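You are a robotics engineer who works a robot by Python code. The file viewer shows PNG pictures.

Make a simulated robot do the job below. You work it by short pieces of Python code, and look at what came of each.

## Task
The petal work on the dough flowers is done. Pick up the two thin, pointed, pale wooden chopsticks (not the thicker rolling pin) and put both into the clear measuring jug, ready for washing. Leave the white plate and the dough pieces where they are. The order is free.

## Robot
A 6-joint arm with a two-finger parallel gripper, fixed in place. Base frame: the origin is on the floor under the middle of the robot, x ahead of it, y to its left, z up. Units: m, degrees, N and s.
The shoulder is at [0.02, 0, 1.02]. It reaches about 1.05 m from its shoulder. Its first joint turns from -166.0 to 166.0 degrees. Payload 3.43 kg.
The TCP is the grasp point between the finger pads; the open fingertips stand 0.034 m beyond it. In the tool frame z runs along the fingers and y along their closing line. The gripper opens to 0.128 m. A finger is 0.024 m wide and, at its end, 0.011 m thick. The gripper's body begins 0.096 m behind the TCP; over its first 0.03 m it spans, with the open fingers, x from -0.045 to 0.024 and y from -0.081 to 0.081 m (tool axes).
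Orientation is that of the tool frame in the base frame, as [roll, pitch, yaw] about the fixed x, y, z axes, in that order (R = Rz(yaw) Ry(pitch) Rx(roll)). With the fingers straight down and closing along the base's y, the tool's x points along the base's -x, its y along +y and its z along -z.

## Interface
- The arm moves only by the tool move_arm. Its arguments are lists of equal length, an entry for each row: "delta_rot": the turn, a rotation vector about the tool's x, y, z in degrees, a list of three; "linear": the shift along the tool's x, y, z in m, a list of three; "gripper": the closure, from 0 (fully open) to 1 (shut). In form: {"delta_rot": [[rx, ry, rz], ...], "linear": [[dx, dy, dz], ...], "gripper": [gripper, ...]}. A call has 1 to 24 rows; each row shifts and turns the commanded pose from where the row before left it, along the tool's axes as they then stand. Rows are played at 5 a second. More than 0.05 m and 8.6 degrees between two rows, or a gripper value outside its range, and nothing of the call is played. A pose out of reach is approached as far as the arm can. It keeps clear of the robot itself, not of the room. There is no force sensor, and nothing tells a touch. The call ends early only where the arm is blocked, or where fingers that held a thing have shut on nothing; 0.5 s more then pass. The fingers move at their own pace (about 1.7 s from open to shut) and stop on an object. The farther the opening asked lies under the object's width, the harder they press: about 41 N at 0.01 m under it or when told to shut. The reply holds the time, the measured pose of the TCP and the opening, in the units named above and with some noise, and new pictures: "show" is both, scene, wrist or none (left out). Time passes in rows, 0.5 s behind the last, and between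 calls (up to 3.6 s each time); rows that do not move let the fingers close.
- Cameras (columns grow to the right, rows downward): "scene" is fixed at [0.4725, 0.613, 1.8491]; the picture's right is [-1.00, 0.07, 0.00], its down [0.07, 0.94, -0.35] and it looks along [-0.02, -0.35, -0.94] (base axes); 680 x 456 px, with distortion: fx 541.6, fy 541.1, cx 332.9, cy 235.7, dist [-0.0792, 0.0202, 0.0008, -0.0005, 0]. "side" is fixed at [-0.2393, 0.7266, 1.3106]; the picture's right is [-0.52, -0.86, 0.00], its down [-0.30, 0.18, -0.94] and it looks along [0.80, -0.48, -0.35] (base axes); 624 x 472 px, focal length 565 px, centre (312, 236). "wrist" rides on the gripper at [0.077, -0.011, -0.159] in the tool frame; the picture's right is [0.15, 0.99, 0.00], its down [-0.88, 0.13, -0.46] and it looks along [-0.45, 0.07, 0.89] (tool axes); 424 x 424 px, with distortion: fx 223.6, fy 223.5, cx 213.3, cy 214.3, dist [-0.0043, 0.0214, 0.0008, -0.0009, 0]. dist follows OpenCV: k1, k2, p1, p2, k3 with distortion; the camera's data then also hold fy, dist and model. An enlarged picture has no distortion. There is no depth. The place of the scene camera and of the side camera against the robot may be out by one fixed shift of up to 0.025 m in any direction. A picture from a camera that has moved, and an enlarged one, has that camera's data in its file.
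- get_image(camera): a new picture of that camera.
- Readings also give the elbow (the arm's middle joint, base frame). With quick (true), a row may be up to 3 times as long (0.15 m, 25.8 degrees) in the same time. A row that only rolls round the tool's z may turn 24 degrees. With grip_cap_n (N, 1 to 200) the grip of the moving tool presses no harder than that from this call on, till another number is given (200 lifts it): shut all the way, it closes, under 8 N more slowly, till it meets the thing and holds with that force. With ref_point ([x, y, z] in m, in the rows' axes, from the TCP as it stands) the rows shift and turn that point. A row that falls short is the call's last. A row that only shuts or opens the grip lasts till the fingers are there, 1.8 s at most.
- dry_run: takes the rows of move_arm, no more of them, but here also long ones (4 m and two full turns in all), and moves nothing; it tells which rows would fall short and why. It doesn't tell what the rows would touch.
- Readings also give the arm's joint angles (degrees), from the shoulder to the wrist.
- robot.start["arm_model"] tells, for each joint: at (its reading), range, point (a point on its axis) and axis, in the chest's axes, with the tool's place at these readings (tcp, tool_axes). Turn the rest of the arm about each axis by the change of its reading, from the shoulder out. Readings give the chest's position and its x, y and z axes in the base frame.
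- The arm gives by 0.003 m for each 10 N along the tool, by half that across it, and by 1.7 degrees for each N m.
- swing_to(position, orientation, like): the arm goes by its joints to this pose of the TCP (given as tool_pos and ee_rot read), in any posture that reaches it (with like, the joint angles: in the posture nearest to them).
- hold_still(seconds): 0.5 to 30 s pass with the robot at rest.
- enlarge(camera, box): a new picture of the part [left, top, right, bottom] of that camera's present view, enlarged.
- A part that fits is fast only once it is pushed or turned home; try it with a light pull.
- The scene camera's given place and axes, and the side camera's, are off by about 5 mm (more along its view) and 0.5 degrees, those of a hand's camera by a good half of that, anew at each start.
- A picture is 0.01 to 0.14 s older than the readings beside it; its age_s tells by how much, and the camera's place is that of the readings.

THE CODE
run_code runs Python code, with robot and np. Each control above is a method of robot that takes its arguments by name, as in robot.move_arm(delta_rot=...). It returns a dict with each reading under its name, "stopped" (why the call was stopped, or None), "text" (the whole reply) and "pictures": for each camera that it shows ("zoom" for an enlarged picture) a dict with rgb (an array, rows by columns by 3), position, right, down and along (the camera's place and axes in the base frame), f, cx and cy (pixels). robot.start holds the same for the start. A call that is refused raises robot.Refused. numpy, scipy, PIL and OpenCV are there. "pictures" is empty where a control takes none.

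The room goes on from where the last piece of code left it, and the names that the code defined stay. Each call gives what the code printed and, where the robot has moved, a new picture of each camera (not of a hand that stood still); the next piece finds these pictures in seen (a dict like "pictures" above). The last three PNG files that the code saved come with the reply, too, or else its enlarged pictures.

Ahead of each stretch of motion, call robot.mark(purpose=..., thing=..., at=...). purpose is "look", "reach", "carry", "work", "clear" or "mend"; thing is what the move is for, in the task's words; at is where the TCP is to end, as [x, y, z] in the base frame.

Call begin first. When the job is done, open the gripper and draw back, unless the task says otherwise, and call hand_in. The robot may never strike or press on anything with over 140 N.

Request:
begin()

```text
The code runs in /workdir/runs/start0.
time_s: 0.0
tool_pos: [0.132, 0.355, 1.2415]
ee_rot: [179.9, 0.0, 180.0]
opening: 0.1279
joint angles: [-72.5, -9.3, 0.0, 94.3, -0.1, 94.9, 72.5]
elbow: [0.0105, -0.025, 1.4163]
chest position: [-0.0005, -0.0001, 1.0183]
chest axes: [[1.0, -0.0002, -0.0001], [0.0002, 1.0, 0.0], [0.0001, 0.0, 1.0]]
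at 0 s; pictures: scene, wrist, side
```

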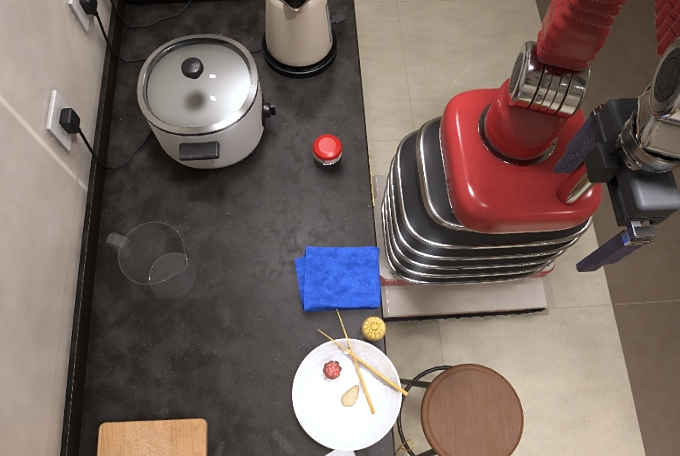

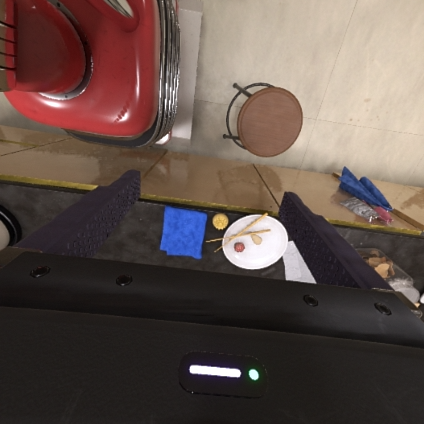

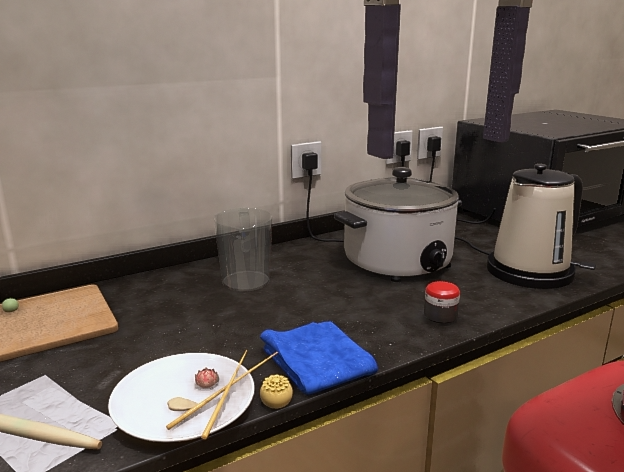

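```python
print(robot.start.keys())
print(robot.start['arm_model'])
for k,p in robot.start['pictures'].items():
    print(k,{a:b for a,b in p.items() if a!='rgb'})
z1=robot.enlarge(camera='scene',box=[285,295,435,455])
z2=robot.enlarge(camera='side',box=[150,335,300,455])
z3=robot.enlarge(camera='wrist',box=[195,195,295,280])
for z in (z1,z2,z3):
    p=z['pictures']['zoom'];print(p['rgb'].shape,{a:b for a,b in p.items() if a!='rgb'})
```

```text
dict_keys(['stopped', 'text', 'time_s', 'tool_pos', 'ee_rot', 'opening', 'joint angles', 'elbow', 'chest position', 'chest axes', 'pictures', 'arm_model'])
{'at': [-72.54, -9.31, 0.0, 94.33, -0.06, 94.89, 72.49], 'range': [[-164.0, 164.0], [-84.0, 118.0], [0.0, 0.0], [2.0, 147.0], [-164.0, 164.0], [-115.0, 115.0], [-172.0, 172.0]], 'point': [[0.0199, 0.0, -0.1735], [0.0199, 0.0, 0.0015], [0.0141, -0.0185, 0.1194], [0.0124, -0.0238, 0.4011], [0.0498, 0.095, 0.4522], [0.1314, 0.3545, 0.4759], [0.1315, 0.3546, 0.4059]], 'axis': [[0.0001, 0.0, -1.0], [-0.9539, 0.3001, -0.0001], [0.0, 0.0, 0.0], [-0.9539, 0.3001, -0.0001], [0.2989, 0.9503, 0.0868], [-0.9539, 0.3001, -0.0011], [0.0015, 0.0012, -1.0]], 'slides': [False, False, False, False, False, False, False], 'tcp': [0.1318, 0.3548, 0.2249], 'tool_axes': [[-1.0, -0.0007, -0.0015], [-0.0007, 1.0, 0.0012], [0.0015, 0.0012, -1.0]]}
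scene {'position': array([0.4725, 0.613 , 1.8491]), 'right': array([-0.9976,  0.0697,  0.    ]), 'down': array([ 0.0654,  0.9359, -0.3461]), 'along': array([-0.0241, -0.3453, -0.9382]), 'f': 541.6, 'cx': 332.9, 'cy': 235.7, 'fy': 541.1, 'dist': array([-0.0792,  0.0202,  0.0008, -0.0005,  0.    ]), 'model': 'radial', 'age_s': 0.09}
wrist {'position': array([0.0542, 0.3426, 1.3999]), 'right': array([-0.1444,  0.9895,  0.0021]), 'down': array([0.8803, 0.1276, 0.457 ]), 'along': array([ 0.452 ,  0.0679, -0.8894]), 'f': 223.6, 'cx': 213.3, 'cy': 214.3, 'fy': 223.5, 'dist': array([-0.0043,  0.0214,  0.0008, -0.0009,  0.    ]), 'model': 'radial', 'age_s': 0.042}
side {'position': array([-0.2393,  0.7266,  1.3106]), 'right': array([-0.5152, -0.8571,  0.    ]), 'down': array([-0.3038,  0.1826, -0.9351]), 'along': array([ 0.8014, -0.4817, -0.3545]), 'f': 565.0, 'cx': 312.0, 'cy': 236.0, 'age_s': 0.079}
(455, 680, 3) {'position': array([0.4725, 0.613 , 1.8491]), 'right': array([-0.9976,  0.0697,  0.    ]), 'down': array([ 0.0654,  0.9359, -0.3461]), 'along': array([-0.0241, -0.3453, -0.9382]), 'f': 1509.9, 'cx': 262.9, 'cy': -165.6, 'age_s': 0.09}
(472, 624, 3) {'position': array([-0.2393,  0.7266,  1.3106]), 'right': array([-0.5152, -0.8571,  0.    ]), 'down': array([-0.3038,  0.1826, -0.9351]), 'along': array([ 0.8014, -0.4817, -0.3545]), 'f': 2222.5, 'cx': 654.2, 'cy': -389.4, 'age_s': 0.079}
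(424, 424, 3) {'position': array([0.0542, 0.3426, 1.3999]), 'right': array([-0.1444,  0.9895,  0.0021]), 'down': array([0.8803, 0.1276, 0.457 ]), 'along': array([ 0.452 ,  0.0679, -0.8894]), 'f': 947.6, 'cx': 77.2, 'cy': 113.8, 'age_s': 0.042}
at 0 s; pictures: 002_zoom.png, 003_zoom.png, 004_zoom.png
```

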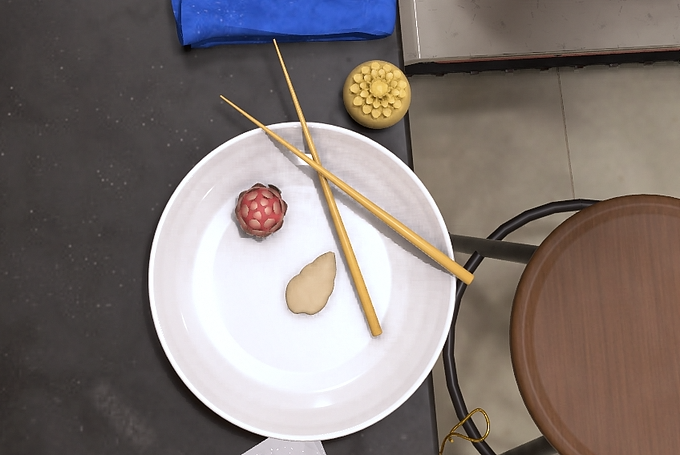

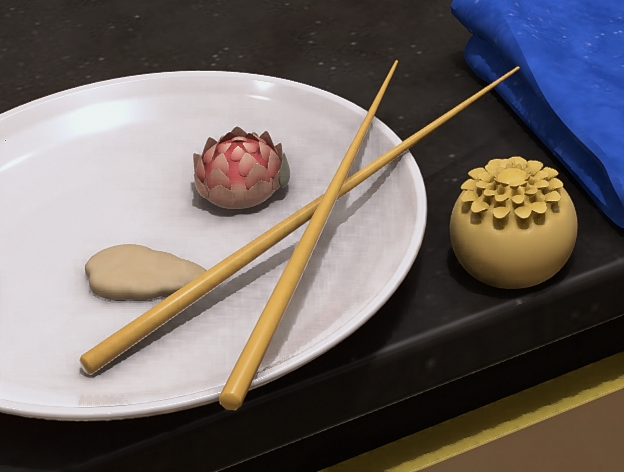

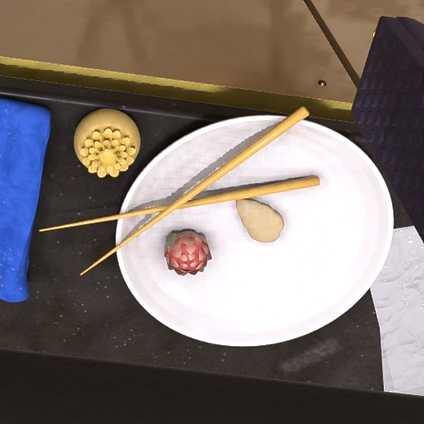

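```python
import cv2
from PIL import Image
from scipy.spatial.transform import Rotation as Rot
from scipy.optimize import least_squares
np.set_printoptions(precision=4,suppress=True)
def ray(p,u,v):
    x=(u-p['cx'])/p['f']; y=(v-p['cy'])/p.get('fy',p['f'])
    if 'dist' in p and p['dist'] is not None:
        K=np.array([[p['f'],0,p['cx']],[0,p.get('fy',p['f']),p['cy']],[0,0,1]])
        x,y=cv2.undistortPoints(np.array([[[u,v]]],float),K,np.array(p['dist']))[0,0]
    d=np.array(p['along'])+x*np.array(p['right'])+y*np.array(p['down'])
    return np.array(p['position']),d/np.linalg.norm(d)
def proj(p,X):
    d=np.array(X)-p['position']
    c=np.array([d@p['right'],d@p['down'],d@p['along']])
    K=np.array([[p['f'],0,p['cx']],[0,p.get('fy',p['f']),p['cy']],[0,0,1]])
    return cv2.projectPoints(c.reshape(1,3),np.zeros(3),np.zeros(3),K,np.array(p.get('dist',np.zeros(5)),float))[0][0,0]
def tri(rays):
    A=np.zeros((3,3));b=np.zeros(3)
    for o,d in rays:
        M=np.eye(3)-np.outer(d,d);A+=M;b+=M@o
    X=np.linalg.solve(A,b)
    return X,[np.linalg.norm(np.cross(X-o,d)) for o,d in rays]
def onz(p,u,v,z):
    o,d=ray(p,u,v);return o+d*(z-o[2])/d[2]
Z1,Z2,Z3=[z['pictures']['zoom'] for z in (z1,z2,z3)]
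pts={'A_tip':[(220.5,96),(397,60),(81,274.5)],'A_butt':[(469.5,279.5),(231,402),(305.5,110.5)],
'B_tip':[(274.5,39),(519.5,68),(39.5,230.5)],'B_butt':[(377,333.5),(87,365),(319.5,180.5)],
'yellow_top':[(379,88),(513,177),(108,157)],'pink_top':[(261,209),(238,146),(188,256)]}
for k,v in pts.items():
    r=[ray(p,*uv) for p,uv in zip((Z1,Z2,Z3),v)]
    print(k,tri(r[:2]),tri(r))
j1=robot.enlarge(camera='scene',box=[95,205,215,310])
j2=robot.enlarge(camera='side',box=[190,195,300,300])
```

```text
A_tip (array([0.487 , 0.4173, 0.817 ]), [np.float64(0.00436554627110375), np.float64(0.004365546271103865)]) (array([0.4884, 0.4143, 0.8139]), [np.float64(0.00659980137378336), np.float64(0.002959808639081919), np.float64(0.004210974788589532)])
A_butt (array([0.3309, 0.5489, 0.8157]), [np.float64(0.00475139503931088), np.float64(0.004751395039311169)]) (array([0.3304, 0.5474, 0.8126]), [np.float64(0.006094500268190591), np.float64(0.004331942696364054), np.float64(0.003717128488686968)])
B_tip (array([0.4472, 0.3817, 0.8231]), [np.float64(0.004382159304149013), np.float64(0.0043821593041490125)]) (array([0.4487, 0.3782, 0.8199]), [np.float64(0.006970253578919968), np.float64(0.0027798174754535307), np.float64(0.004767455216315624)])
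B_butt (array([0.3938, 0.5779, 0.7985]), [np.float64(0.004555528034678692), np.float64(0.004555528034678599)]) (array([0.3932, 0.5771, 0.7961]), [np.float64(0.005392062762440674), np.float64(0.004301745918562649), np.float64(0.0028484977919982055)])
yellow_top (array([0.3787, 0.4208, 0.8266]), [np.float64(0.004779698361792852), np.float64(0.004779698361792846)]) (array([0.3795, 0.4175, 0.823 ]), [np.float64(0.007150021580821143), np.float64(0.003543875657812515), np.float64(0.004680294832857286)])
pink_top (array([0.4647, 0.4945, 0.8159]), [np.float64(0.004378933539338767), np.float64(0.004378933539338704)]) (array([0.4648, 0.4921, 0.8115]), [np.float64(0.006253629896966396), np.float64(0.00427908594995188), np.float64(0.004842479086932406)])
at 0 s; pictures: 005_zoom.png, 006_zoom.png
```

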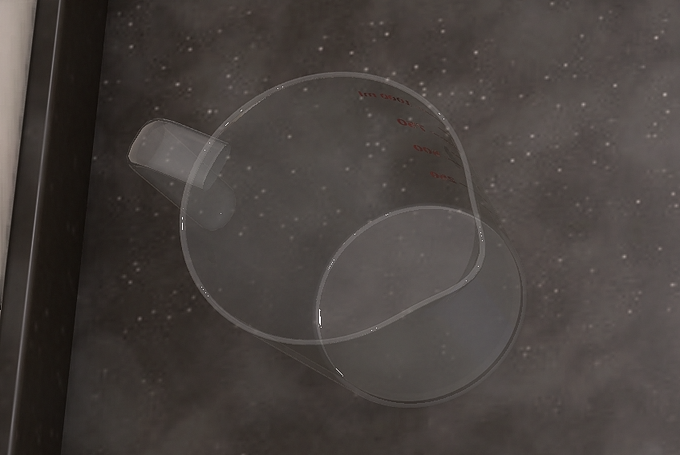

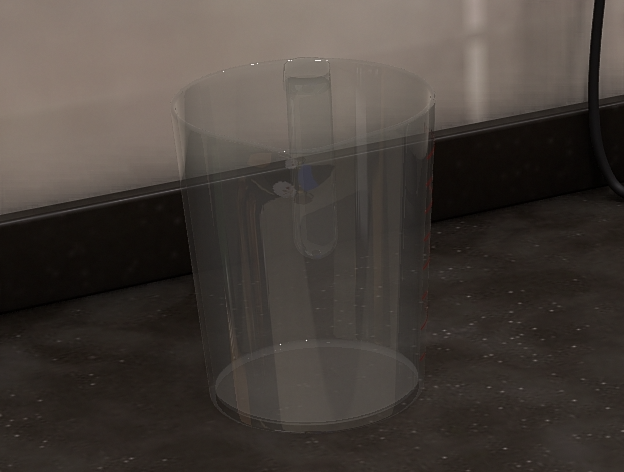

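```python
J1,J2=j1['pictures']['zoom'],j2['pictures']['zoom']
b,e=tri([ray(J1,421,306),ray(J2,317,386)]);print('bottom',b,e)
t,e=tri([ray(J1,328,208),ray(J2,304,104)]);print('top',t,e)
for uv in [(181,220),(335,72),(470,180),(310,345),(483,265),(130,158)]:
    P=onz(J1,*uv,t[2]);print(P,np.linalg.norm((P-t)[:2]))
for uv in [(316,310),(526,295),(430,206),(412,407)]:
    P=onz(J1,*uv,b[2]);print(P,np.linalg.norm((P-b)[:2]))
g1=robot.enlarge(camera='scene',box=[540,100,680,290])
g2=robot.enlarge(camera='side',box=[350,0,550,170])
g3=robot.enlarge(camera='wrist',box=[80,120,340,320])
```

```text
bottom [0.7762 0.2847 0.7905] [np.float64(0.003231896398556957), np.float64(0.003231896398556866)]
top [0.7756 0.284  0.9329] [np.float64(0.0022847791179081466), np.float64(0.002284779117908234)]
[0.837  0.2873 0.9329] 0.06151842959705877
[0.776  0.225  0.9329] 0.05897673814658173
[0.7173 0.278  0.9329] 0.058569090508575096
[0.7807 0.3451 0.9329] 0.061297476579478885
[0.711  0.3157 0.9329] 0.0719577050673824
[0.8603 0.2582 0.9329] 0.08857084694178237
[0.8267 0.2864 0.7905] 0.05050379788008069
[0.7273 0.2859 0.7905] 0.04887467468732912
[0.7743 0.2379 0.7905] 0.046821900406775474
[0.7796 0.3368 0.7905] 0.05225526798592497
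at 0 s; pictures: 007_zoom.png, 008_zoom.png, 009_zoom.png
```

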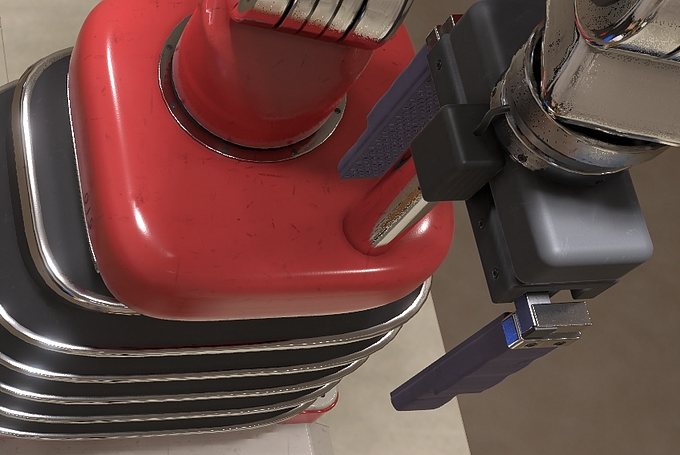

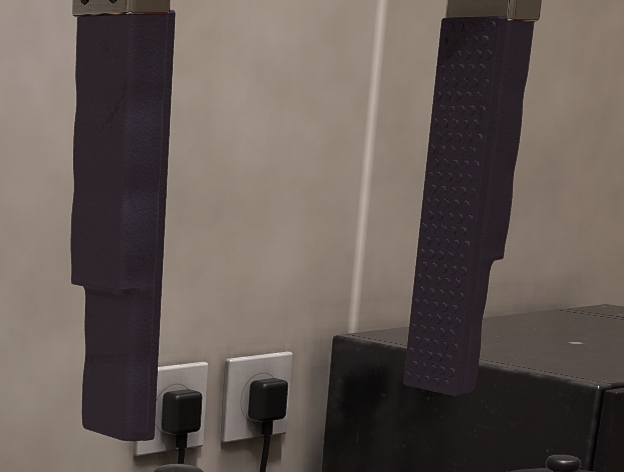

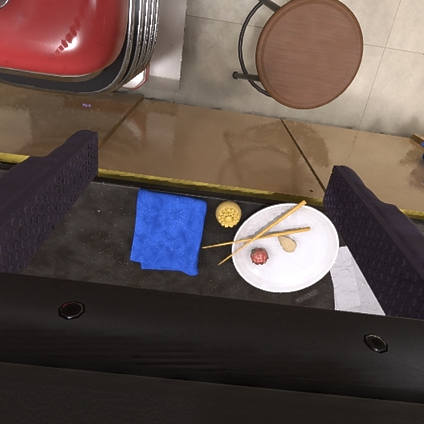

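```python
G1,G2,G3=[z['pictures']['zoom'] for z in (g1,g2,g3)]
p0=np.array(robot.start['tool_pos']);R0=Rot.from_euler('xyz',robot.start['ee_rot'],degrees=True).as_matrix()
for sy in (-1,1):
  for sx in (-1,1):
    for yy in (0.064,0.075):
      X=p0+R0@np.array([sx*.012,sy*yy,0.034])
      print(sy,sx,yy,X,proj(G1,X),proj(G2,X),proj(G3,X))
```

```text
-1 -1 0.064 [0.144  0.2911 1.2074] [349.0862 151.3542] [427.0889 373.3224] [104.1788 175.5274]
-1 -1 0.075 [0.144  0.2801 1.2074] [344.9737 134.5133] [448.824  370.4104] [ 84.638  172.9478]
-1 1 0.064 [0.12   0.2911 1.2074] [390.1793 148.7725] [481.3282 384.583 ] [104.3885 134.9712]
-1 1 0.075 [0.12   0.2801 1.2074] [385.8539 131.9586] [503.3047 381.4565] [ 83.771  132.0988]
1 -1 0.064 [0.144  0.4191 1.2076] [400.3506 361.2855] [139.6955 411.8262] [321.8902 204.2685]
1 -1 0.075 [0.144  0.4301 1.2076] [405.0718 380.6194] [111.5943 415.5911] [339.8065 206.6337]
1 1 0.064 [0.12   0.4191 1.2076] [444.0941 358.3553] [189.324  426.1249] [333.5585 166.8985]
1 1 0.075 [0.12   0.4301 1.2076] [449.0592 377.6559] [160.6297 430.2071] [352.374  169.5198]
at 0 s; pictures: none, as the robot has not moved
```

```python
def pose(r): return np.array(r['tool_pos']),Rot.from_euler('xyz',r['ee_rot'],degrees=True).as_matrix()
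obs=[] # (cam, pic, toolR, name or fixed point, uv, sigma_px)
for k,v in pts.items():
    s=1.0 if k[0] in 'AB' and 'tip' in k else 2.0
    if k=='pink_top': s=6
    for c,p,uv in zip(('scene','side','wrist'),(Z1,Z2,Z3),v): obs.append((c,p,R0,k,uv,s))
obs+= [('scene',J1,R0,'jb',(421,306),3),('side',J2,R0,'jb',(317,386),3),('scene',J1,R0,'jt',(328,208),3),('side',J2,R0,'jt',(304,102),3)]
def fp(p,R,sx,y): return p+R@np.array([sx*.0115,y,0.034])
obs+=[('side',G2,R0,fp(p0,R0,-1,-.064),(403,385),3),('side',G2,R0,fp(p0,R0,1,-.064),(455,395),3),('side',G2,R0,fp(p0,R0,1,.064),(153,438),3),
('side',G2,R0,fp(p0,R0,1,.075),(124,441),3),('side',G2,R0,fp(p0,R0,-1,.075),(82,427),3),
('scene',G1,R0,fp(p0,R0,-1,.064),(390,392),3),('scene',G1,R0,fp(p0,R0,-1,.075),(395,410),3),('scene',G1,R0,fp(p0,R0,-1,-.064),(340,178),3),
('wrist',G3,R0,fp(p0,R0,1,-.064),(97,132),2),('wrist',G3,R0,fp(p0,R0,-1,-.064),(98,171),2),('wrist',G3,R0,fp(p0,R0,1,.064),(332,166),2),('wrist',G3,R0,fp(p0,R0,-1,.064),(322,202),2)]
def corr(c,p,Rt,x):
    q=dict(p)
    if c=='scene': dp=x[0:3]+x[3:6]; dr=x[6:9]
    elif c=='side': dp=x[0:3]+x[9:12]; dr=x[12:15]
    else: dp=Rt@x[15:18]; dr=Rt@x[18:21]
    M=Rot.from_rotvec(dr).as_matrix()
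    q['position']=np.array(p['position'])+dp
    for a in('right','down','along'): q[a]=M@np.array(p[a])
    return q
sig=np.array([.012]*3+[.004]*3+[np.radians(.4)]*3+[.004]*3+[np.radians(.4)]*3+[.002]*3+[np.radians(.25)]*3)
def bundle(obs,verbose=True):
    names=sorted({o[3] for o in obs if isinstance(o[3],str)})
    X0=[tri([ray(o[1],*o[4]) for o in obs if isinstance(o[3],str) and o[3]==n])[0] for n in names]
    def res(x):
        r=list(x[:21]/sig)
        for c,p,Rt,n,uv,s in obs:
            X=x[21+3*names.index(n):][:3] if isinstance(n,str) else n
            r+=list((proj(corr(c,p,Rt,x),X)-uv)/s)
        return np.array(r)
    s=least_squares(res,np.r_[np.zeros(21),np.ravel(X0)],x_scale=0.01)
    C=np.linalg.inv(s.jac.T@s.jac);sd=np.sqrt(np.diag(C))
    P={n:s.x[21+3*i:24+3*i] for i,n in enumerate(names)}
    if verbose:
        print(s.x[:21].reshape(-1,3));print('rms',np.sqrt(np.mean(s.fun**2)),'max',np.abs(s.fun).max())
        for i,n in enumerate(names):print(n,P[n],sd[21+3*i:24+3*i])
    return s.x[:21],P,s
cx_,P,s=bundle(obs)
print(s.fun[21:].reshape(-1,2).round(1).tolist())
print(np.linalg.norm(P['A_tip']-P['A_butt']),np.linalg.norm(P['B_tip']-P['B_butt']))
q=robot.enlarge(camera='side',box=[95,330,305,460])
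```

```text
[[-0.0055 -0.0108  0.0006]
 [-0.0008 -0.0007 -0.0006]
 [-0.0025  0.0061  0.0076]
 [ 0.0002 -0.0005  0.0006]
 [ 0.0029 -0.0078  0.0039]
 [-0.0022  0.0024  0.0026]
 [ 0.0011 -0.0003  0.0002]]
rms 0.4441321797900402 max 1.3095370488737426
A_butt [0.3212 0.5392 0.8282] [0.0022 0.0017 0.0038]
A_tip [0.4769 0.4098 0.8295] [0.003  0.0016 0.0042]
B_butt [0.3827 0.5684 0.8121] [0.0025 0.002  0.0041]
B_tip [0.4382 0.3742 0.835 ] [0.0027 0.0016 0.0041]
jb [0.762  0.2814 0.806 ] [0.0062 0.003  0.0065]
jt [0.7619 0.2804 0.9469] [0.0057 0.0028 0.0051]
pink_top [0.4535 0.486  0.8284] [0.0043 0.0026 0.0053]
yellow_top [0.3701 0.4124 0.8381] [0.0024 0.0015 0.0039]
[[0.1, -0.2], [0.0, 0.1], [0.2, 0.3], [0.2, 0.0], [-0.2, -0.0], [-0.4, -0.0], [-0.2, -0.1], [-0.1, -0.2], [0.2, -0.5], [0.5, 0.2], [-0.2, -0.0], [-0.8, 0.2], [0.0, -0.2], [-0.2, -0.0], [-0.0, -0.2], [0.2, -0.0], [0.2, 0.3], [0.1, 0.7], [-0.0, 0.2], [0.2, -0.0], [-0.1, 0.2], [0.3, -0.1], [-0.3, -0.5], [-0.7, -0.3], [0.9, -0.0], [0.8, 0.4], [-0.4, 0.4], [-0.1, -0.3], [-0.3, 0.2], [0.1, 0.2], [1.0, 0.3], [0.5, 0.7], [0.0, -0.4], [-0.6, -0.1]]
0.2024270481694828 0.203326015342468
at 0 s; pictures: 010_zoom.png
```

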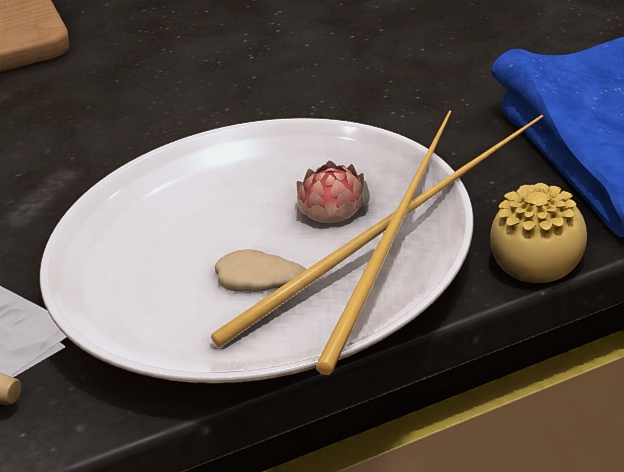

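```python
Q=q['pictures']['zoom']
rimobs=[('scene',Z1,uv) for uv in [(149,281),(303,121.5),(457,283),(303,441)]]+[('side',Q,uv) for uv in [(40,278),(310,118),(473.5,218),(215,382)]]
def fitrim(cx_):
    th=np.linspace(0,2*np.pi,1441)
    def res(x):
        r=[]
        for c,p,uv in rimobs:
            X=onz(corr(c,p,R0,cx_),*uv,x[2]); r.append(np.linalg.norm(X[:2]-x[:2])-x[3])
        return r
    s=least_squares(res,[.43,.53,.82,.1]);return s.x,s.fun
print(fitrim(cx_))
am=robot.start['arm_model'];chest=np.array([0,0,1.0183])
def fk(qd,allp=False):
    M=np.eye(3);t=np.zeros(3);ps=[]
    for i in range(7):
        a=np.array(am['axis'][i]);pt=np.array(am['point'][i]);ps.append(M@pt+t+chest)
        if i==2: continue
        Ri=Rot.from_rotvec(a/np.linalg.norm(a)*np.radians(qd[i]-am['at'][i])).as_matrix()
        t=t+M@(pt-Ri@pt);M=M@Ri
    o=(M@np.array(am['tcp'])+t+chest,M@np.array(am['tool_axes']).T)
    return (o,ps) if allp else o
def ik(p,R,q0):
    def f(q):
        a,b=fk(q);return np.r_[(a-p)*5,Rot.from_matrix(b@R.T).as_rotvec(),q[2],(q-q0)*1e-5]
    s=least_squares(f,np.array(q0,float));return s.x
def toolR(yaw,tilt):
    # yaw: heading of the chopstick's tip; tilt>0: fingers lean toward the tip
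    u=np.array([np.cos(np.radians(yaw)),np.sin(np.radians(yaw)),0]);d=np.array([0,0,-1.]);a=np.radians(tilt)
    z=d*np.cos(a)+u*np.sin(a);x=-u*np.cos(a)+d*np.sin(a)
    return np.c_[x,np.cross(z,x),z]
qs=np.array(robot.start['joint angles'])
for n in 'AB':
    d=P[n+'_tip']-P[n+'_butt'];d/=np.linalg.norm(d);yaw=np.degrees(np.arctan2(d[1],d[0]));el=np.degrees(np.arcsin(d[2]))
    R=toolR(yaw,18+el);g=P[n+'_butt']+d*.07-R[:,2]*.03
    qq=ik(g,R,qs);print(n,yaw,el,g,qq)
    for yw in(-60,-80,-100,-120,-140):
        R=toolR(yw,-50);q2=ik(P['jt']-R[:,2]*.0+[0,0,.02],R,np.array([-15,30,0,70,-60,70,0.]));q3=ik(P['jt']+[0,0,.18],R,q2);print(yw,q2.round(),q3.round(),fk(q2,True)[1][5])
```

```text
(array([0.4294, 0.5299, 0.8253, 0.1009]), array([-0.0004, -0.0004, -0.0004, -0.0009, -0.0001,  0.0012, -0.0005,
        0.0015]))
A -39.73156075893622 0.3683134402912706 [0.3678 0.5005 0.8571] [-62.4887  38.2797  -0.      89.1842 -21.206   58.3783 114.3463]
-60 [ -7.  77.  -0.  11.  49. 102.  77.] [ -7.  66.   0.  11.  53. 104.  85.] [0.8102 0.1003 1.128 ]
-80 [ -7.  88.   0. -11.  51. 101.  98.] [-7. 65. -0. 11. 51. 98. 98.] [0.7953 0.0911 1.1282]
-100 [ -7. 102.   0. -41.  47.  96. 123.] [ -7.  82.  -0. -25.  48.  99. 126.] [0.7285 0.0911 1.1282]
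-120 [ -10.   41.   -0.   80. -118.  -41.  -93.] [ -10.   34.   -0.   68. -132.  -52.  -71.] [0.6658 0.1139 1.1282]
-140 [ -15.   35.   -0.   89. -113.  -21.  -83.] [ -15.   27.    0.   78. -143.  -33.  -49.] [0.6146 0.1568 1.1283]
B -74.05079515626045 6.455514236022692 [0.3984 0.5135 0.8473] [-60.2997  51.4039  -0.      67.8555 -17.5597  78.9065 140.5191]
-60 [ -7.  77.  -0.  11.  49. 102.  77.] [ -7.  66.   0.  11.  53. 104.  85.] [0.8102 0.1003 1.128 ]
-80 [ -7.  88.   0. -11.  51. 101.  98.] [-7. 65. -0. 11. 51. 98. 98.] [0.7953 0.0911 1.1282]
-100 [ -7. 102.   0. -41.  47.  96. 123.] [ -7.  82.  -0. -25.  48.  99. 126.] [0.7285 0.0911 1.1282]
-120 [ -10.   41.   -0.   80. -118.  -41.  -93.] [ -10.   34.   -0.   68. -132.  -52.  -71.] [0.6658 0.1139 1.1282]
-140 [ -15.   35.   -0.   89. -113.  -21.  -83.] [ -15.   27.    0.   78. -143.  -33.  -49.] [0.6146 0.1568 1.1283]
at 0 s; pictures: none, as the robot has not moved
```

```python
from scipy.spatial.transform import Slerp
cur=[p0.copy(),R0.copy(),0.0]
def mkrows(poses,start=None):
    p,R=(start or cur)[:2];dr=[];li=[];gr=[]
    for a,B,g in poses:
        li.append((R.T@(a-p)).tolist());dr.append(Rot.from_matrix(R.T@B).as_rotvec(degrees=True).tolist());gr.append(float(g));p,R=a,B
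    return dict(delta_rot=dr,linear=li,gripper=gr)
def ease(n,ramp=3):
    v=np.array([min(1,(i+.7)/ramp,(n-i-.3)/ramp) for i in range(n)]);return np.cumsum(v)/v.sum()
def line(p1,R1,g1,n,start=None,ramp=3):
    p,R=(start or cur)[:2];sl=Slerp([0,1],Rot.from_matrix([R,R1]))
    return [(p+(p1-p)*t,sl(min(t,1)).as_matrix(),g1) for t in ease(n,ramp)]
def play(poses,**kw):
    global last
    r=robot.move_arm(**mkrows(poses),**kw);last=r
    cur[:]=[poses[-1][0].copy(),poses[-1][1].copy(),poses[-1][2]]
    p,R=pose(r)
    print('stopped',r['stopped'],'pos',p,'err',p-cur[0],Rot.from_matrix(cur[1].T@R).as_rotvec(degrees=True),'open',r['opening'],'q',r['joint angles'])
    return r
def grasp(n,sc,depth,alpha):
    d=P[n+'_tip']-P[n+'_butt'];d/=np.linalg.norm(d);yaw=np.degrees(np.arctan2(d[1],d[0]));el=np.degrees(np.arcsin(d[2]))
    R=toolR(yaw,alpha+el);c=P[n+'_butt']+d*sc+toolR(yaw,el)[:,2]*depth
    return c-R@np.array([.012,0,.034]),R
gA,RA=grasp('A',.056,.0055,15)
pre=gA-RA[:,2]*.05
GO=1-.022/.128
path=line(pre,RA,GO,13)
print(robot.dry_run(**mkrows(path))['text'])
robot.mark(purpose='reach',thing='upper chopstick',at=gA.tolist())
r1=play(path)
```

```text
every row is in reach
stopped None pos [0.3566 0.5089 0.9074] err [ 0.0005 -0.0013  0.0002] [ 0.0115 -0.232  -0.3193] open 0.0216 q [-62.7, 34.3, 0.0, 87.2, -17.1, 63.0, 110.5]
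at 3 s; pictures: scene, wrist, side
```

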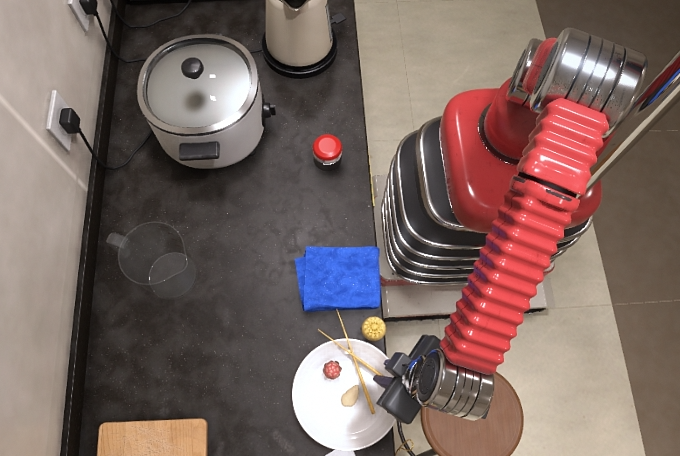

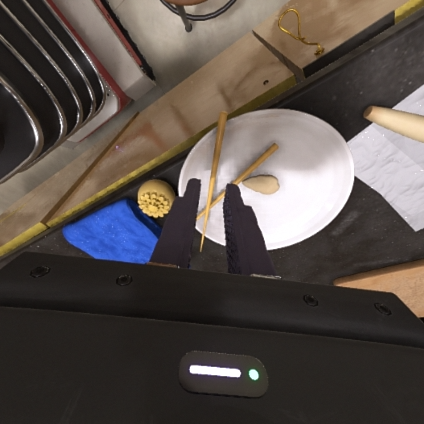

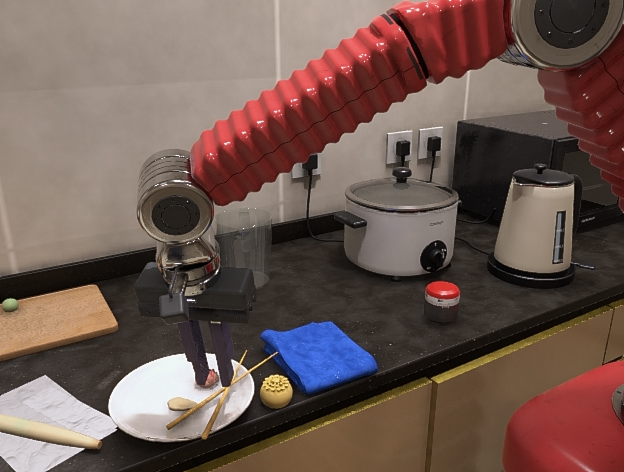

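```python
w1=robot.enlarge(camera='wrist',box=[135,100,295,260])
s1=robot.enlarge(camera='side',box=[160,340,295,445])
c1=robot.enlarge(camera='scene',box=[310,320,440,420])
W1,S1,C1=[z['pictures']['zoom'] for z in (w1,s1,c1)]
print(w1.keys())
p1,R1=pose(r1)
for z in (w1,s1,c1): print(z.get('tool_pos'),z.get('ee_rot'))
for n in P: print(n,proj(corr('wrist',W1,R1,cx_),P[n]))
for sy in (-1,1):
  for sx in (-1,1):
    for yy in (0.011,0.022):
      X=fp(p1,R1,sx,sy*yy)
      print(sy,sx,yy,X,proj(corr('wrist',W1,R1,cx_),X),proj(corr('side',S1,R1,cx_),X),proj(corr('scene',C1,R1,cx_),X))
```

```text
dict_keys(['stopped', 'text', '2.65 times; it has an f, cx and cy of its own', 'pictures'])
None None
None None
None None
A_butt [233.0547  37.2895]
A_tip [170.3005 404.2754]
B_butt [373.614  122.8722]
B_tip [ 76.2182 392.6398]
jb [226.6013 589.0411]
jt [222.0997 776.7587]
pink_top [271.3872 331.8394]
yellow_top [ 43.0373 288.8537]
-1 -1 0.011 [0.3652 0.4875 0.8778] [165.7071 275.2445] [308.0495 152.2957] [372.6632 197.542 ]
-1 -1 0.022 [0.3582 0.479  0.8778] [134.5568 271.0277] [344.0472 155.2723] [388.2285 174.5573]
-1 1 0.011 [0.3481 0.5016 0.8716] [173.6454 213.2695] [287.1059 214.4323] [417.7366 233.065 ]
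-1 1 0.022 [0.3411 0.4931 0.8716] [140.8883 208.6044] [323.9607 217.6176] [433.1322 209.9971]
1 -1 0.011 [0.3792 0.5045 0.8777] [227.3646 283.5912] [236.5059 146.3799] [341.2241 243.9672]
1 -1 0.022 [0.3862 0.513  0.8777] [257.8762 287.7215] [200.958  143.4405] [325.3482 267.4108]
1 1 0.011 [0.3621 0.5186 0.8715] [238.4482 222.4984] [213.8705 208.1028] [386.6405 279.6575]
1 1 0.022 [0.369  0.5271 0.8715] [270.499  227.0629] [177.4878 204.9583] [370.938  303.1851]
at 3 s; pictures: 014_zoom.png, 015_zoom.png, 016_zoom.png
```

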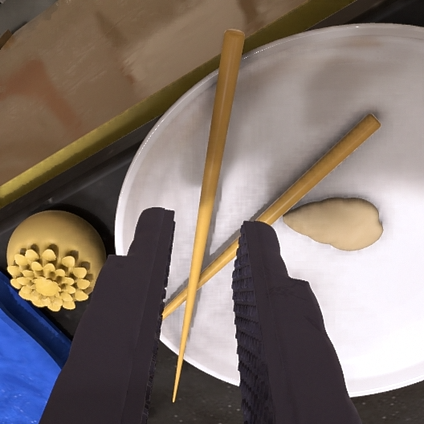

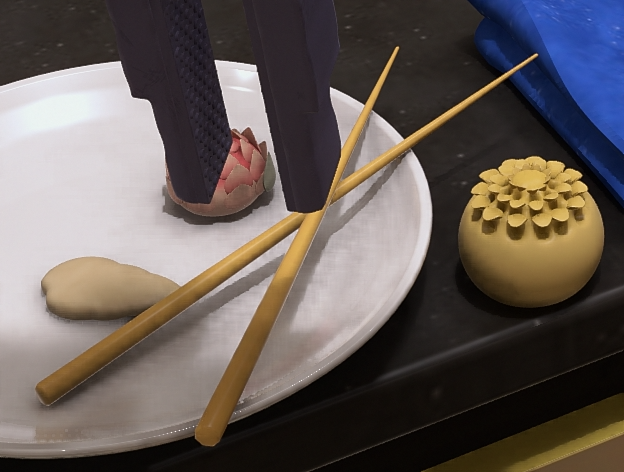

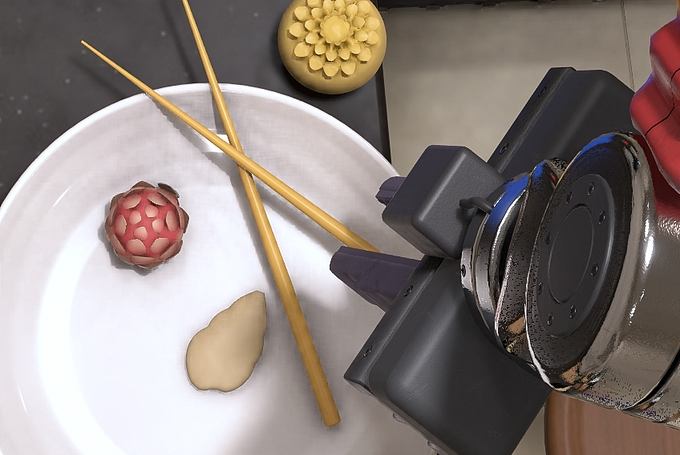

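```python
obs2=obs+[('wrist',W1,R1,'A_butt',(234,32),2),('wrist',W1,R1,'A_tip',(174,402),1.5),('wrist',W1,R1,'B_butt',(375,120),2),('wrist',W1,R1,'yellow_top',(47,290),2),
('wrist',W1,R1,fp(p1,R1,1,-.011),(174,210),2),('wrist',W1,R1,fp(p1,R1,1,.011),(242,221),2),
('side',S1,R1,fp(p1,R1,1,-.011),(288,211),2.5),('side',S1,R1,fp(p1,R1,1,.011),(211,204),2.5),
('scene',C1,R1,fp(p1,R1,-1,.011),(341,246),2.5),('scene',C1,R1,fp(p1,R1,-1,-.011),(375,197),2.5)]
cx_,P,s=bundle(obs2)
print(s.fun[21:].reshape(-1,2).round(1).tolist())
print(fitrim(cx_))
gA2,RA2=grasp('A',.056,.0055,15);print(gA,gA2)
```

```text
[[-0.0064 -0.0104  0.0014]
 [-0.0012  0.0001 -0.0004]
 [-0.0034  0.0043  0.0098]
 [ 0.0005 -0.0012  0.0005]
 [ 0.0025 -0.0058  0.0055]
 [-0.0031  0.002   0.0029]
 [ 0.0009  0.001   0.0009]]
rms 0.5222785918968371 max 1.5677568755612659
A_butt [0.321  0.5392 0.8267] [0.0008 0.0006 0.0013]
A_tip [0.4781 0.4095 0.8272] [0.0009 0.0007 0.0011]
B_butt [0.3832 0.5685 0.8101] [0.0011 0.0006 0.0014]
B_tip [0.4392 0.3737 0.833 ] [0.0009 0.0007 0.0012]
jb [0.7647 0.2809 0.803 ] [0.0025 0.002  0.0031]
jt [0.7643 0.2801 0.9446] [0.0023 0.0019 0.0027]
pink_top [0.4543 0.4858 0.8264] [0.0035 0.002  0.0036]
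yellow_top [0.3715 0.4118 0.8362] [0.001  0.0008 0.0013]
[[-0.3, -0.1], [-0.2, 0.3], [0.4, 0.3], [0.7, 0.2], [-0.1, 0.2], [-0.1, -0.6], [-0.2, -0.1], [-0.0, -0.2], [0.2, -0.4], [0.4, 0.3], [-0.3, -0.0], [-0.7, -0.1], [-0.5, -0.3], [-0.5, -0.4], [-0.2, 0.2], [0.2, -0.0], [0.2, 0.2], [0.1, 0.7], [-0.1, 0.2], [0.2, -0.1], [-0.1, 0.3], [0.4, -0.1], [-0.3, -0.5], [-0.6, -0.2], [0.8, -0.1], [0.8, 0.4], [-0.4, 0.3], [-0.1, -0.1], [-0.2, 0.4], [0.3, 0.4], [1.3, -0.1], [0.8, 0.3], [0.7, -0.8], [-0.0, -0.5], [0.1, 0.7], [-1.1, 0.2], [-0.0, 0.1], [-0.5, -1.0], [0.5, 0.9], [-1.0, 0.0], [-0.5, -0.1], [1.1, 0.1], [0.7, -0.9], [-0.3, 0.2]]
(array([0.43  , 0.5299, 0.8233, 0.1011]), array([-0.0003, -0.0003, -0.0004, -0.0008, -0.    ,  0.0011, -0.0005,
        0.0013]))
[0.3663 0.5017 0.859 ] [0.3663 0.5018 0.8573]
at 3 s; pictures: none, as the robot has not moved
```

```python
gA,RA=gA2,RA2
robot.mark(purpose='reach',thing='upper chopstick',at=gA.tolist())
r2=play(line(gA,RA,GO,5,ramp=2))
w2=robot.enlarge(camera='wrist',box=[150,110,280,240])
s2=robot.enlarge(camera='side',box=[175,365,275,445])
```

```text
stopped None pos [0.3641 0.5007 0.8583] err [-0.0022 -0.0011  0.001 ] [-0.3067 -0.1586 -0.0251] open 0.0216 q [-61.6, 37.2, 0.0, 90.1, -18.1, 56.8, 111.5]
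at 5 s; pictures: scene, wrist, side, 018_zoom.png, 019_zoom.png
```

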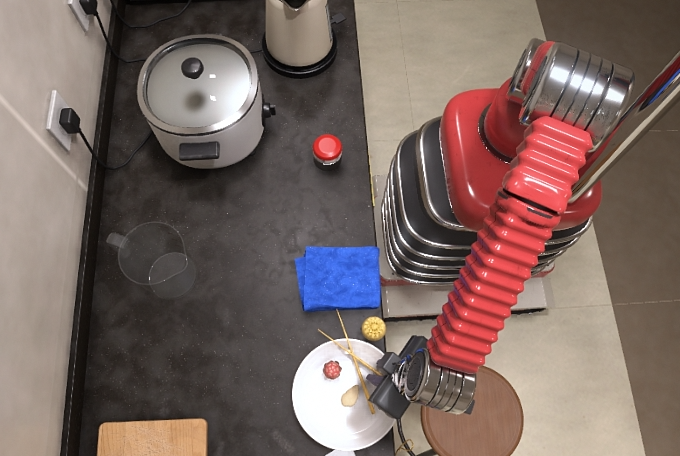

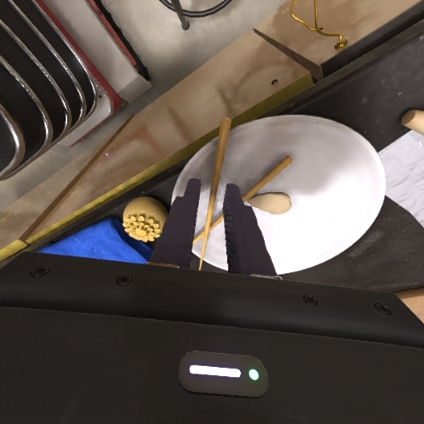

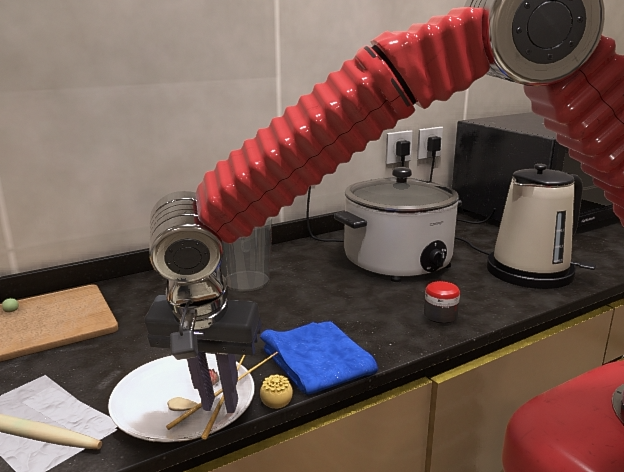

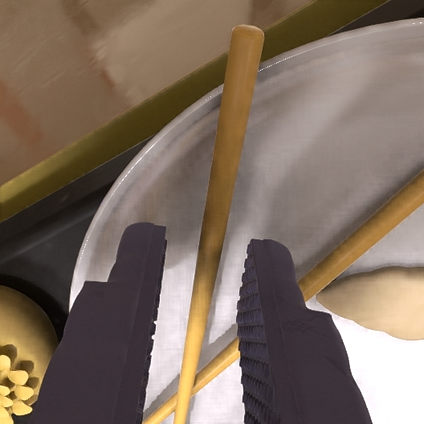

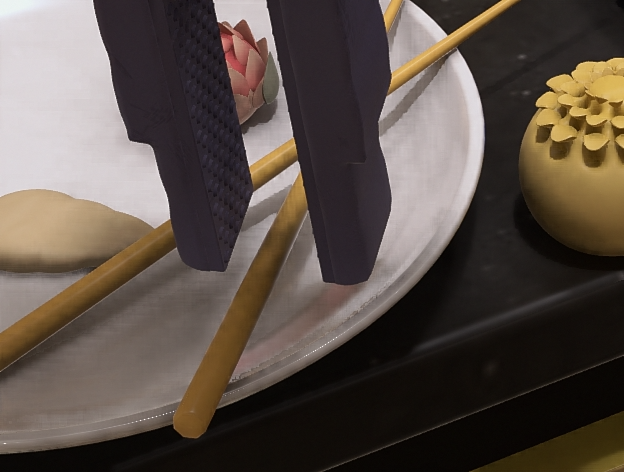

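```python
W2,S2=w2['pictures']['zoom'],s2['pictures']['zoom']
p2,R2=pose(r2)
Wc,Sc=corr('wrist',W2,R2,cx_),corr('side',S2,R2,cx_)
for sy in(-1,1):
  for sx in(1,-1):
    X=fp(p2,R2,sx,sy*.0108);print(sy,sx,X,proj(Wc,X),proj(Sc,X))
a=tri([ray(Wc,166,226),ray(Sc,323,282)]);b=tri([ray(Wc,250,239),ray(Sc,224,271)]);print(a,b)
bt=tri([ray(Wc,248,30),ray(Sc,190,425)]);print(bt,P['A_butt'])
def plane(p,uv1,uv2):
    o,d1=ray(p,*uv1);_,d2=ray(p,*uv2);n=np.cross(d1,d2);n/=np.linalg.norm(n);return n,n@o
n1,k1=plane(Wc,(246,45),(182,415));n2,k2=plane(Sc,(193,418),(396,5))
m=(a[0]+b[0])/2;d=np.cross(n1,n2);d/=np.linalg.norm(d)
X=np.linalg.solve(np.array([n1,n2,d]),[k1,k2,d@m]);print(X,m,R2.T@(X-m))
print(fk(r2['joint angles'])[0],fk(r1['joint angles'])[0]-p1)
```

```text
-1 1 [0.3557 0.4938 0.8224] [162.4303 221.8695] [325.9074 282.6361]
-1 -1 [0.3728 0.4797 0.8285] [152.8394 298.9783] [352.0632 200.8004]
1 1 [0.3694 0.5105 0.8225] [241.2012 233.0498] [234.8525 273.4327]
1 -1 [0.3866 0.4964 0.8286] [227.7711 309.0875] [263.0439 192.1339]
(array([0.358 , 0.4936, 0.821 ]), [np.float64(0.00017282419290331168), np.float64(0.00017282419290322743)]) (array([0.373 , 0.5116, 0.8213]), [np.float64(0.00029114555296688515), np.float64(0.000291145552966846)])
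(array([0.3222, 0.5389, 0.826 ]), [np.float64(5.900051029278101e-05), np.float64(5.900051029281415e-05)]) [0.321  0.5392 0.8267]
[0.3662 0.5034 0.8245] [0.3655 0.5026 0.8212] [-0.0009  0.0011 -0.0032]
[0.365  0.501  0.8594] [-0.0001 -0.0003  0.0015]
at 5 s; pictures: none, as the robot has not moved
```

```python
g=cur[0]+cur[1]@np.array([0,.001,0])+np.array([0,0,-.0015])
robot.mark(purpose='reach',thing='upper chopstick',at=g.tolist())
r3=play([(g,cur[1],1.0),(g,cur[1],1.0),(g,cur[1],1.0),(g,cur[1],1.0)],grip_cap_n=20)
w3=robot.enlarge(camera='wrist',box=[150,110,280,240])
s3=robot.enlarge(camera='side',box=[160,340,295,445])
```

```text
stopped None pos [0.3671 0.5006 0.8566] err [ 0.0002 -0.002   0.0008] [-0.2067 -0.1586 -0.025 ] open 0.0052 q [-61.5, 37.4, 0.0, 89.9, -18.0, 56.8, 111.3]
at 7 s; pictures: scene, wrist, side, 022_zoom.png, 023_zoom.png
```

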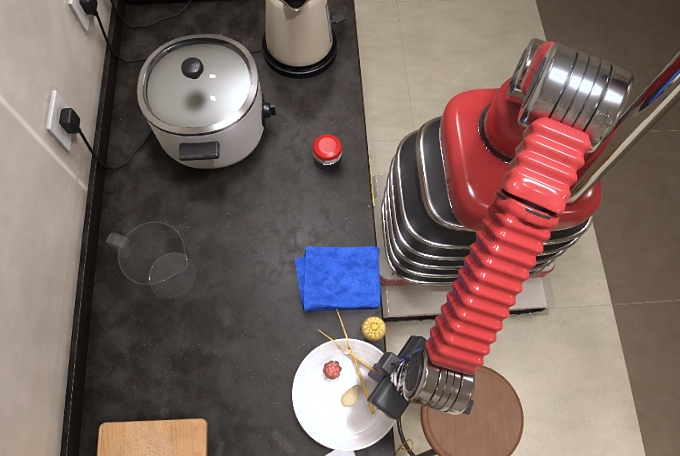

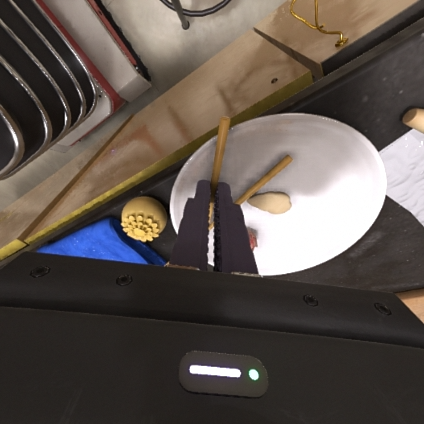

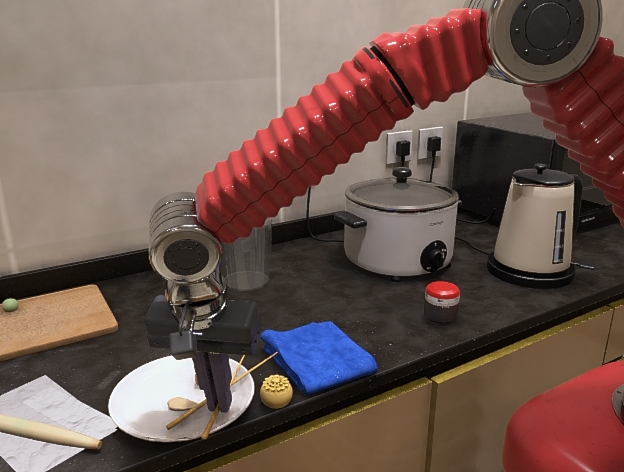

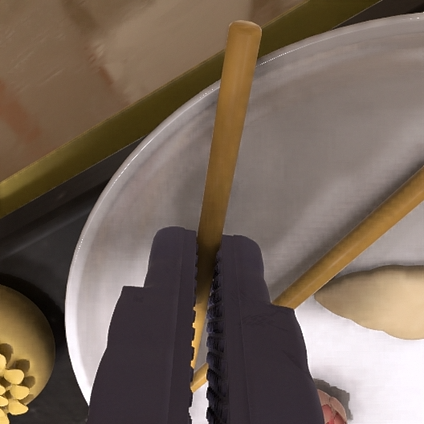

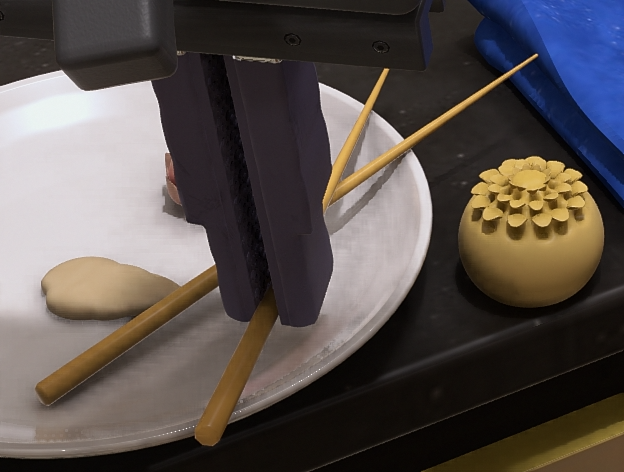

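```python
pg,Rg=cur[0].copy(),cur[1].copy()
tipT=Rg.T@(P['A_tip']-pg);buttT=Rg.T@(P['A_butt']-pg);tipT[1]=0;buttT[1]=0;print(tipT,buttT)
jc=(P['jb']+P['jt'])/2
def U(y): return np.array([np.cos(np.radians(y)),np.sin(np.radians(y)),0])
def yawtilt(R):
    y=R[:,1];u=np.array([y[1],-y[0],0]);u/=np.linalg.norm(u)
    return np.degrees(np.arctan2(u[1],u[0])),np.degrees(np.arctan2(R[:,2]@u,-R[2,2]))
def bez(ctrl,n,yt1,g,r0=0.,r1=1.,ramp=4,start=None):
    st=start or cur
    c=np.array([st[0]]+list(ctrl));T=np.linspace(0,1,400)
    from math import comb
    k=len(c)-1;B=sum(comb(k,i)*((1-T)**(k-i)*T**i)[:,None]*c[i] for i in range(k+1))
    L=np.r_[0,np.cumsum(np.linalg.norm(np.diff(B,axis=0),axis=1))];L/=L[-1]
    yt0=np.array(yawtilt(st[1]));out=[]
    for t in ease(n,ramp):
        p=np.array([np.interp(t,L,B[:,j]) for j in range(3)]);w=np.clip((t-r0)/(r1-r0),0,1);w=.5*w+.5*w*w*(3-2*w)
        out.append((p,toolR(*(yt0+(np.array(yt1)-yt0)*w)),g))
    return out
def show(path,q):
    rows=mkrows(path)
    for (p,R,g),a,b in zip(path,rows['linear'],rows['delta_rot']):
        q=ik(p,R,q);print(p.round(3),'tip',(p+R@tipT).round(3),round(np.linalg.norm(a),3),round(np.linalg.norm(b),1),q.round())
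ytA=(-95,-48);RrA=toolR(*ytA)
tip_pre=np.r_[jc[:2],.97]-U(-95)*.005
ppre=tip_pre-RrA@tipT
path=bez([pg+[0,0,.17],ppre+[-.18,.12,.03],ppre],23,ytA,1.0,r0=.06)
show(path,np.array(r3['joint angles']))
print(robot.dry_run(**mkrows(path))['text'])
sc=corr('scene',seen['scene'],R0,cx_);sd=corr('side',robot.start['pictures']['side'],R0,cx_)
print('plug',tri([ray(sc,69,121),ray(sd,309,161)]),'knob',tri([ray(sc,192,67),ray(sd,402,171)]),'handle',tri([ray(sc,199,151),ray(sd,349,217)]))
```

```text
[-0.1325  0.      0.0655] [0.0643 0.     0.0127]
[0.367 0.503 0.861] tip [0.479 0.41  0.832] 0.005 0.0 [-61.  37.  -0.  89. -18.  57. 111.]
[0.368 0.502 0.873] tip [0.48  0.41  0.845] 0.012 0.0 [-61.  37.  -0.  89. -17.  59. 111.]
[0.371 0.502 0.893] tip [0.482 0.409 0.864] 0.02 0.3 [-61.  35.   0.  88. -17.  61. 110.]
[0.378 0.5   0.919] tip [0.486 0.405 0.885] 0.027 2.5 [-60.  34.  -0.  86. -14.  63. 108.]
[0.389 0.496 0.946] tip [0.492 0.398 0.906] 0.029 3.4 [-58.  33.  -0.  84. -11.  66. 106.]
[0.404 0.492 0.971] tip [0.501 0.391 0.923] 0.029 4.0 [-55.  32.   0.  81.  -8.  69. 104.]
[0.421 0.486 0.994] tip [0.511 0.383 0.938] 0.029 4.5 [-52.  31.   0.  78.  -4.  72. 103.]
[0.441 0.48  1.014] tip [0.522 0.375 0.95 ] 0.029 4.9 [-49.  31.   0.  75.  -1.  74. 101.]
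[0.462 0.473 1.033] tip [0.535 0.366 0.96 ] 0.029 5.2 [-46.  32.   0.  71.   3.  76. 101.]
[0.485 0.465 1.05 ] tip [0.548 0.359 0.967] 0.029 5.5 [-42.  33.  -0.  68.   8.  78. 100.]
[0.509 0.456 1.064] tip [0.562 0.352 0.973] 0.029 5.7 [-39.  33.  -0.  65.  12.  79. 100.]
[0.534 0.446 1.077] tip [0.576 0.345 0.977] 0.029 5.7 [-35.  35.   0.  62.  16.  80. 100.]
[0.559 0.436 1.088] tip [0.592 0.34  0.98 ] 0.029 5.7 [-32.  36.   0.  60.  20.  81. 100.]
[0.585 0.425 1.097] tip [0.609 0.335 0.982] 0.029 5.7 [-29.  37.   0.  57.  24.  81. 100.]
[0.61  0.413 1.104] tip [0.628 0.33  0.983] 0.029 5.5 [-26.  38.   0.  55.  28.  81. 101.]
[0.636 0.4   1.11 ] tip [0.647 0.325 0.983] 0.029 5.3 [-23.  40.  -0.  53.  32.  80. 101.]
[0.662 0.387 1.114] tip [0.668 0.32  0.983] 0.029 4.9 [-20.  42.  -0.  50.  36.  80. 101.]
[0.688 0.374 1.116] tip [0.69  0.314 0.981] 0.029 4.5 [-18.  44.   0.  48.  39.  79. 101.]
[0.714 0.359 1.117] tip [0.713 0.307 0.979] 0.029 4.0 [-15.  46.   0.  45.  42.  79. 101.]
[0.737 0.345 1.116] tip [0.735 0.299 0.976] 0.027 3.2 [-13.  49.  -0.  41.  44.  79. 101.]
[0.754 0.335 1.114] tip [0.751 0.292 0.973] 0.02 2.0 [-12.  51.   0.  37.  46.  79. 102.]
[0.764 0.328 1.113] tip [0.761 0.288 0.971] 0.012 1.1 [-11.  53.   0.  34.  46.  80. 102.]
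[0.768 0.325 1.112] tip [0.765 0.285 0.97 ] 0.005 0.4 [-11.  54.  -0.  33.  47.  80. 103.]
every row is in reach
plug (array([0.9174, 0.0334, 1.0024]), [np.float64(0.001638594218576801), np.float64(0.001638594218576827)]) knob (array([ 0.6887, -0.0656,  1.0123]), [np.float64(8.064255753006211e-05), np.float64(8.064255753020236e-05)]) handle (array([0.689 , 0.0711, 0.9309]), [np.float64(0.0005995041908344993), np.float64(0.0005995041908344276)])
at 7 s; pictures: scene, wrist, side
```

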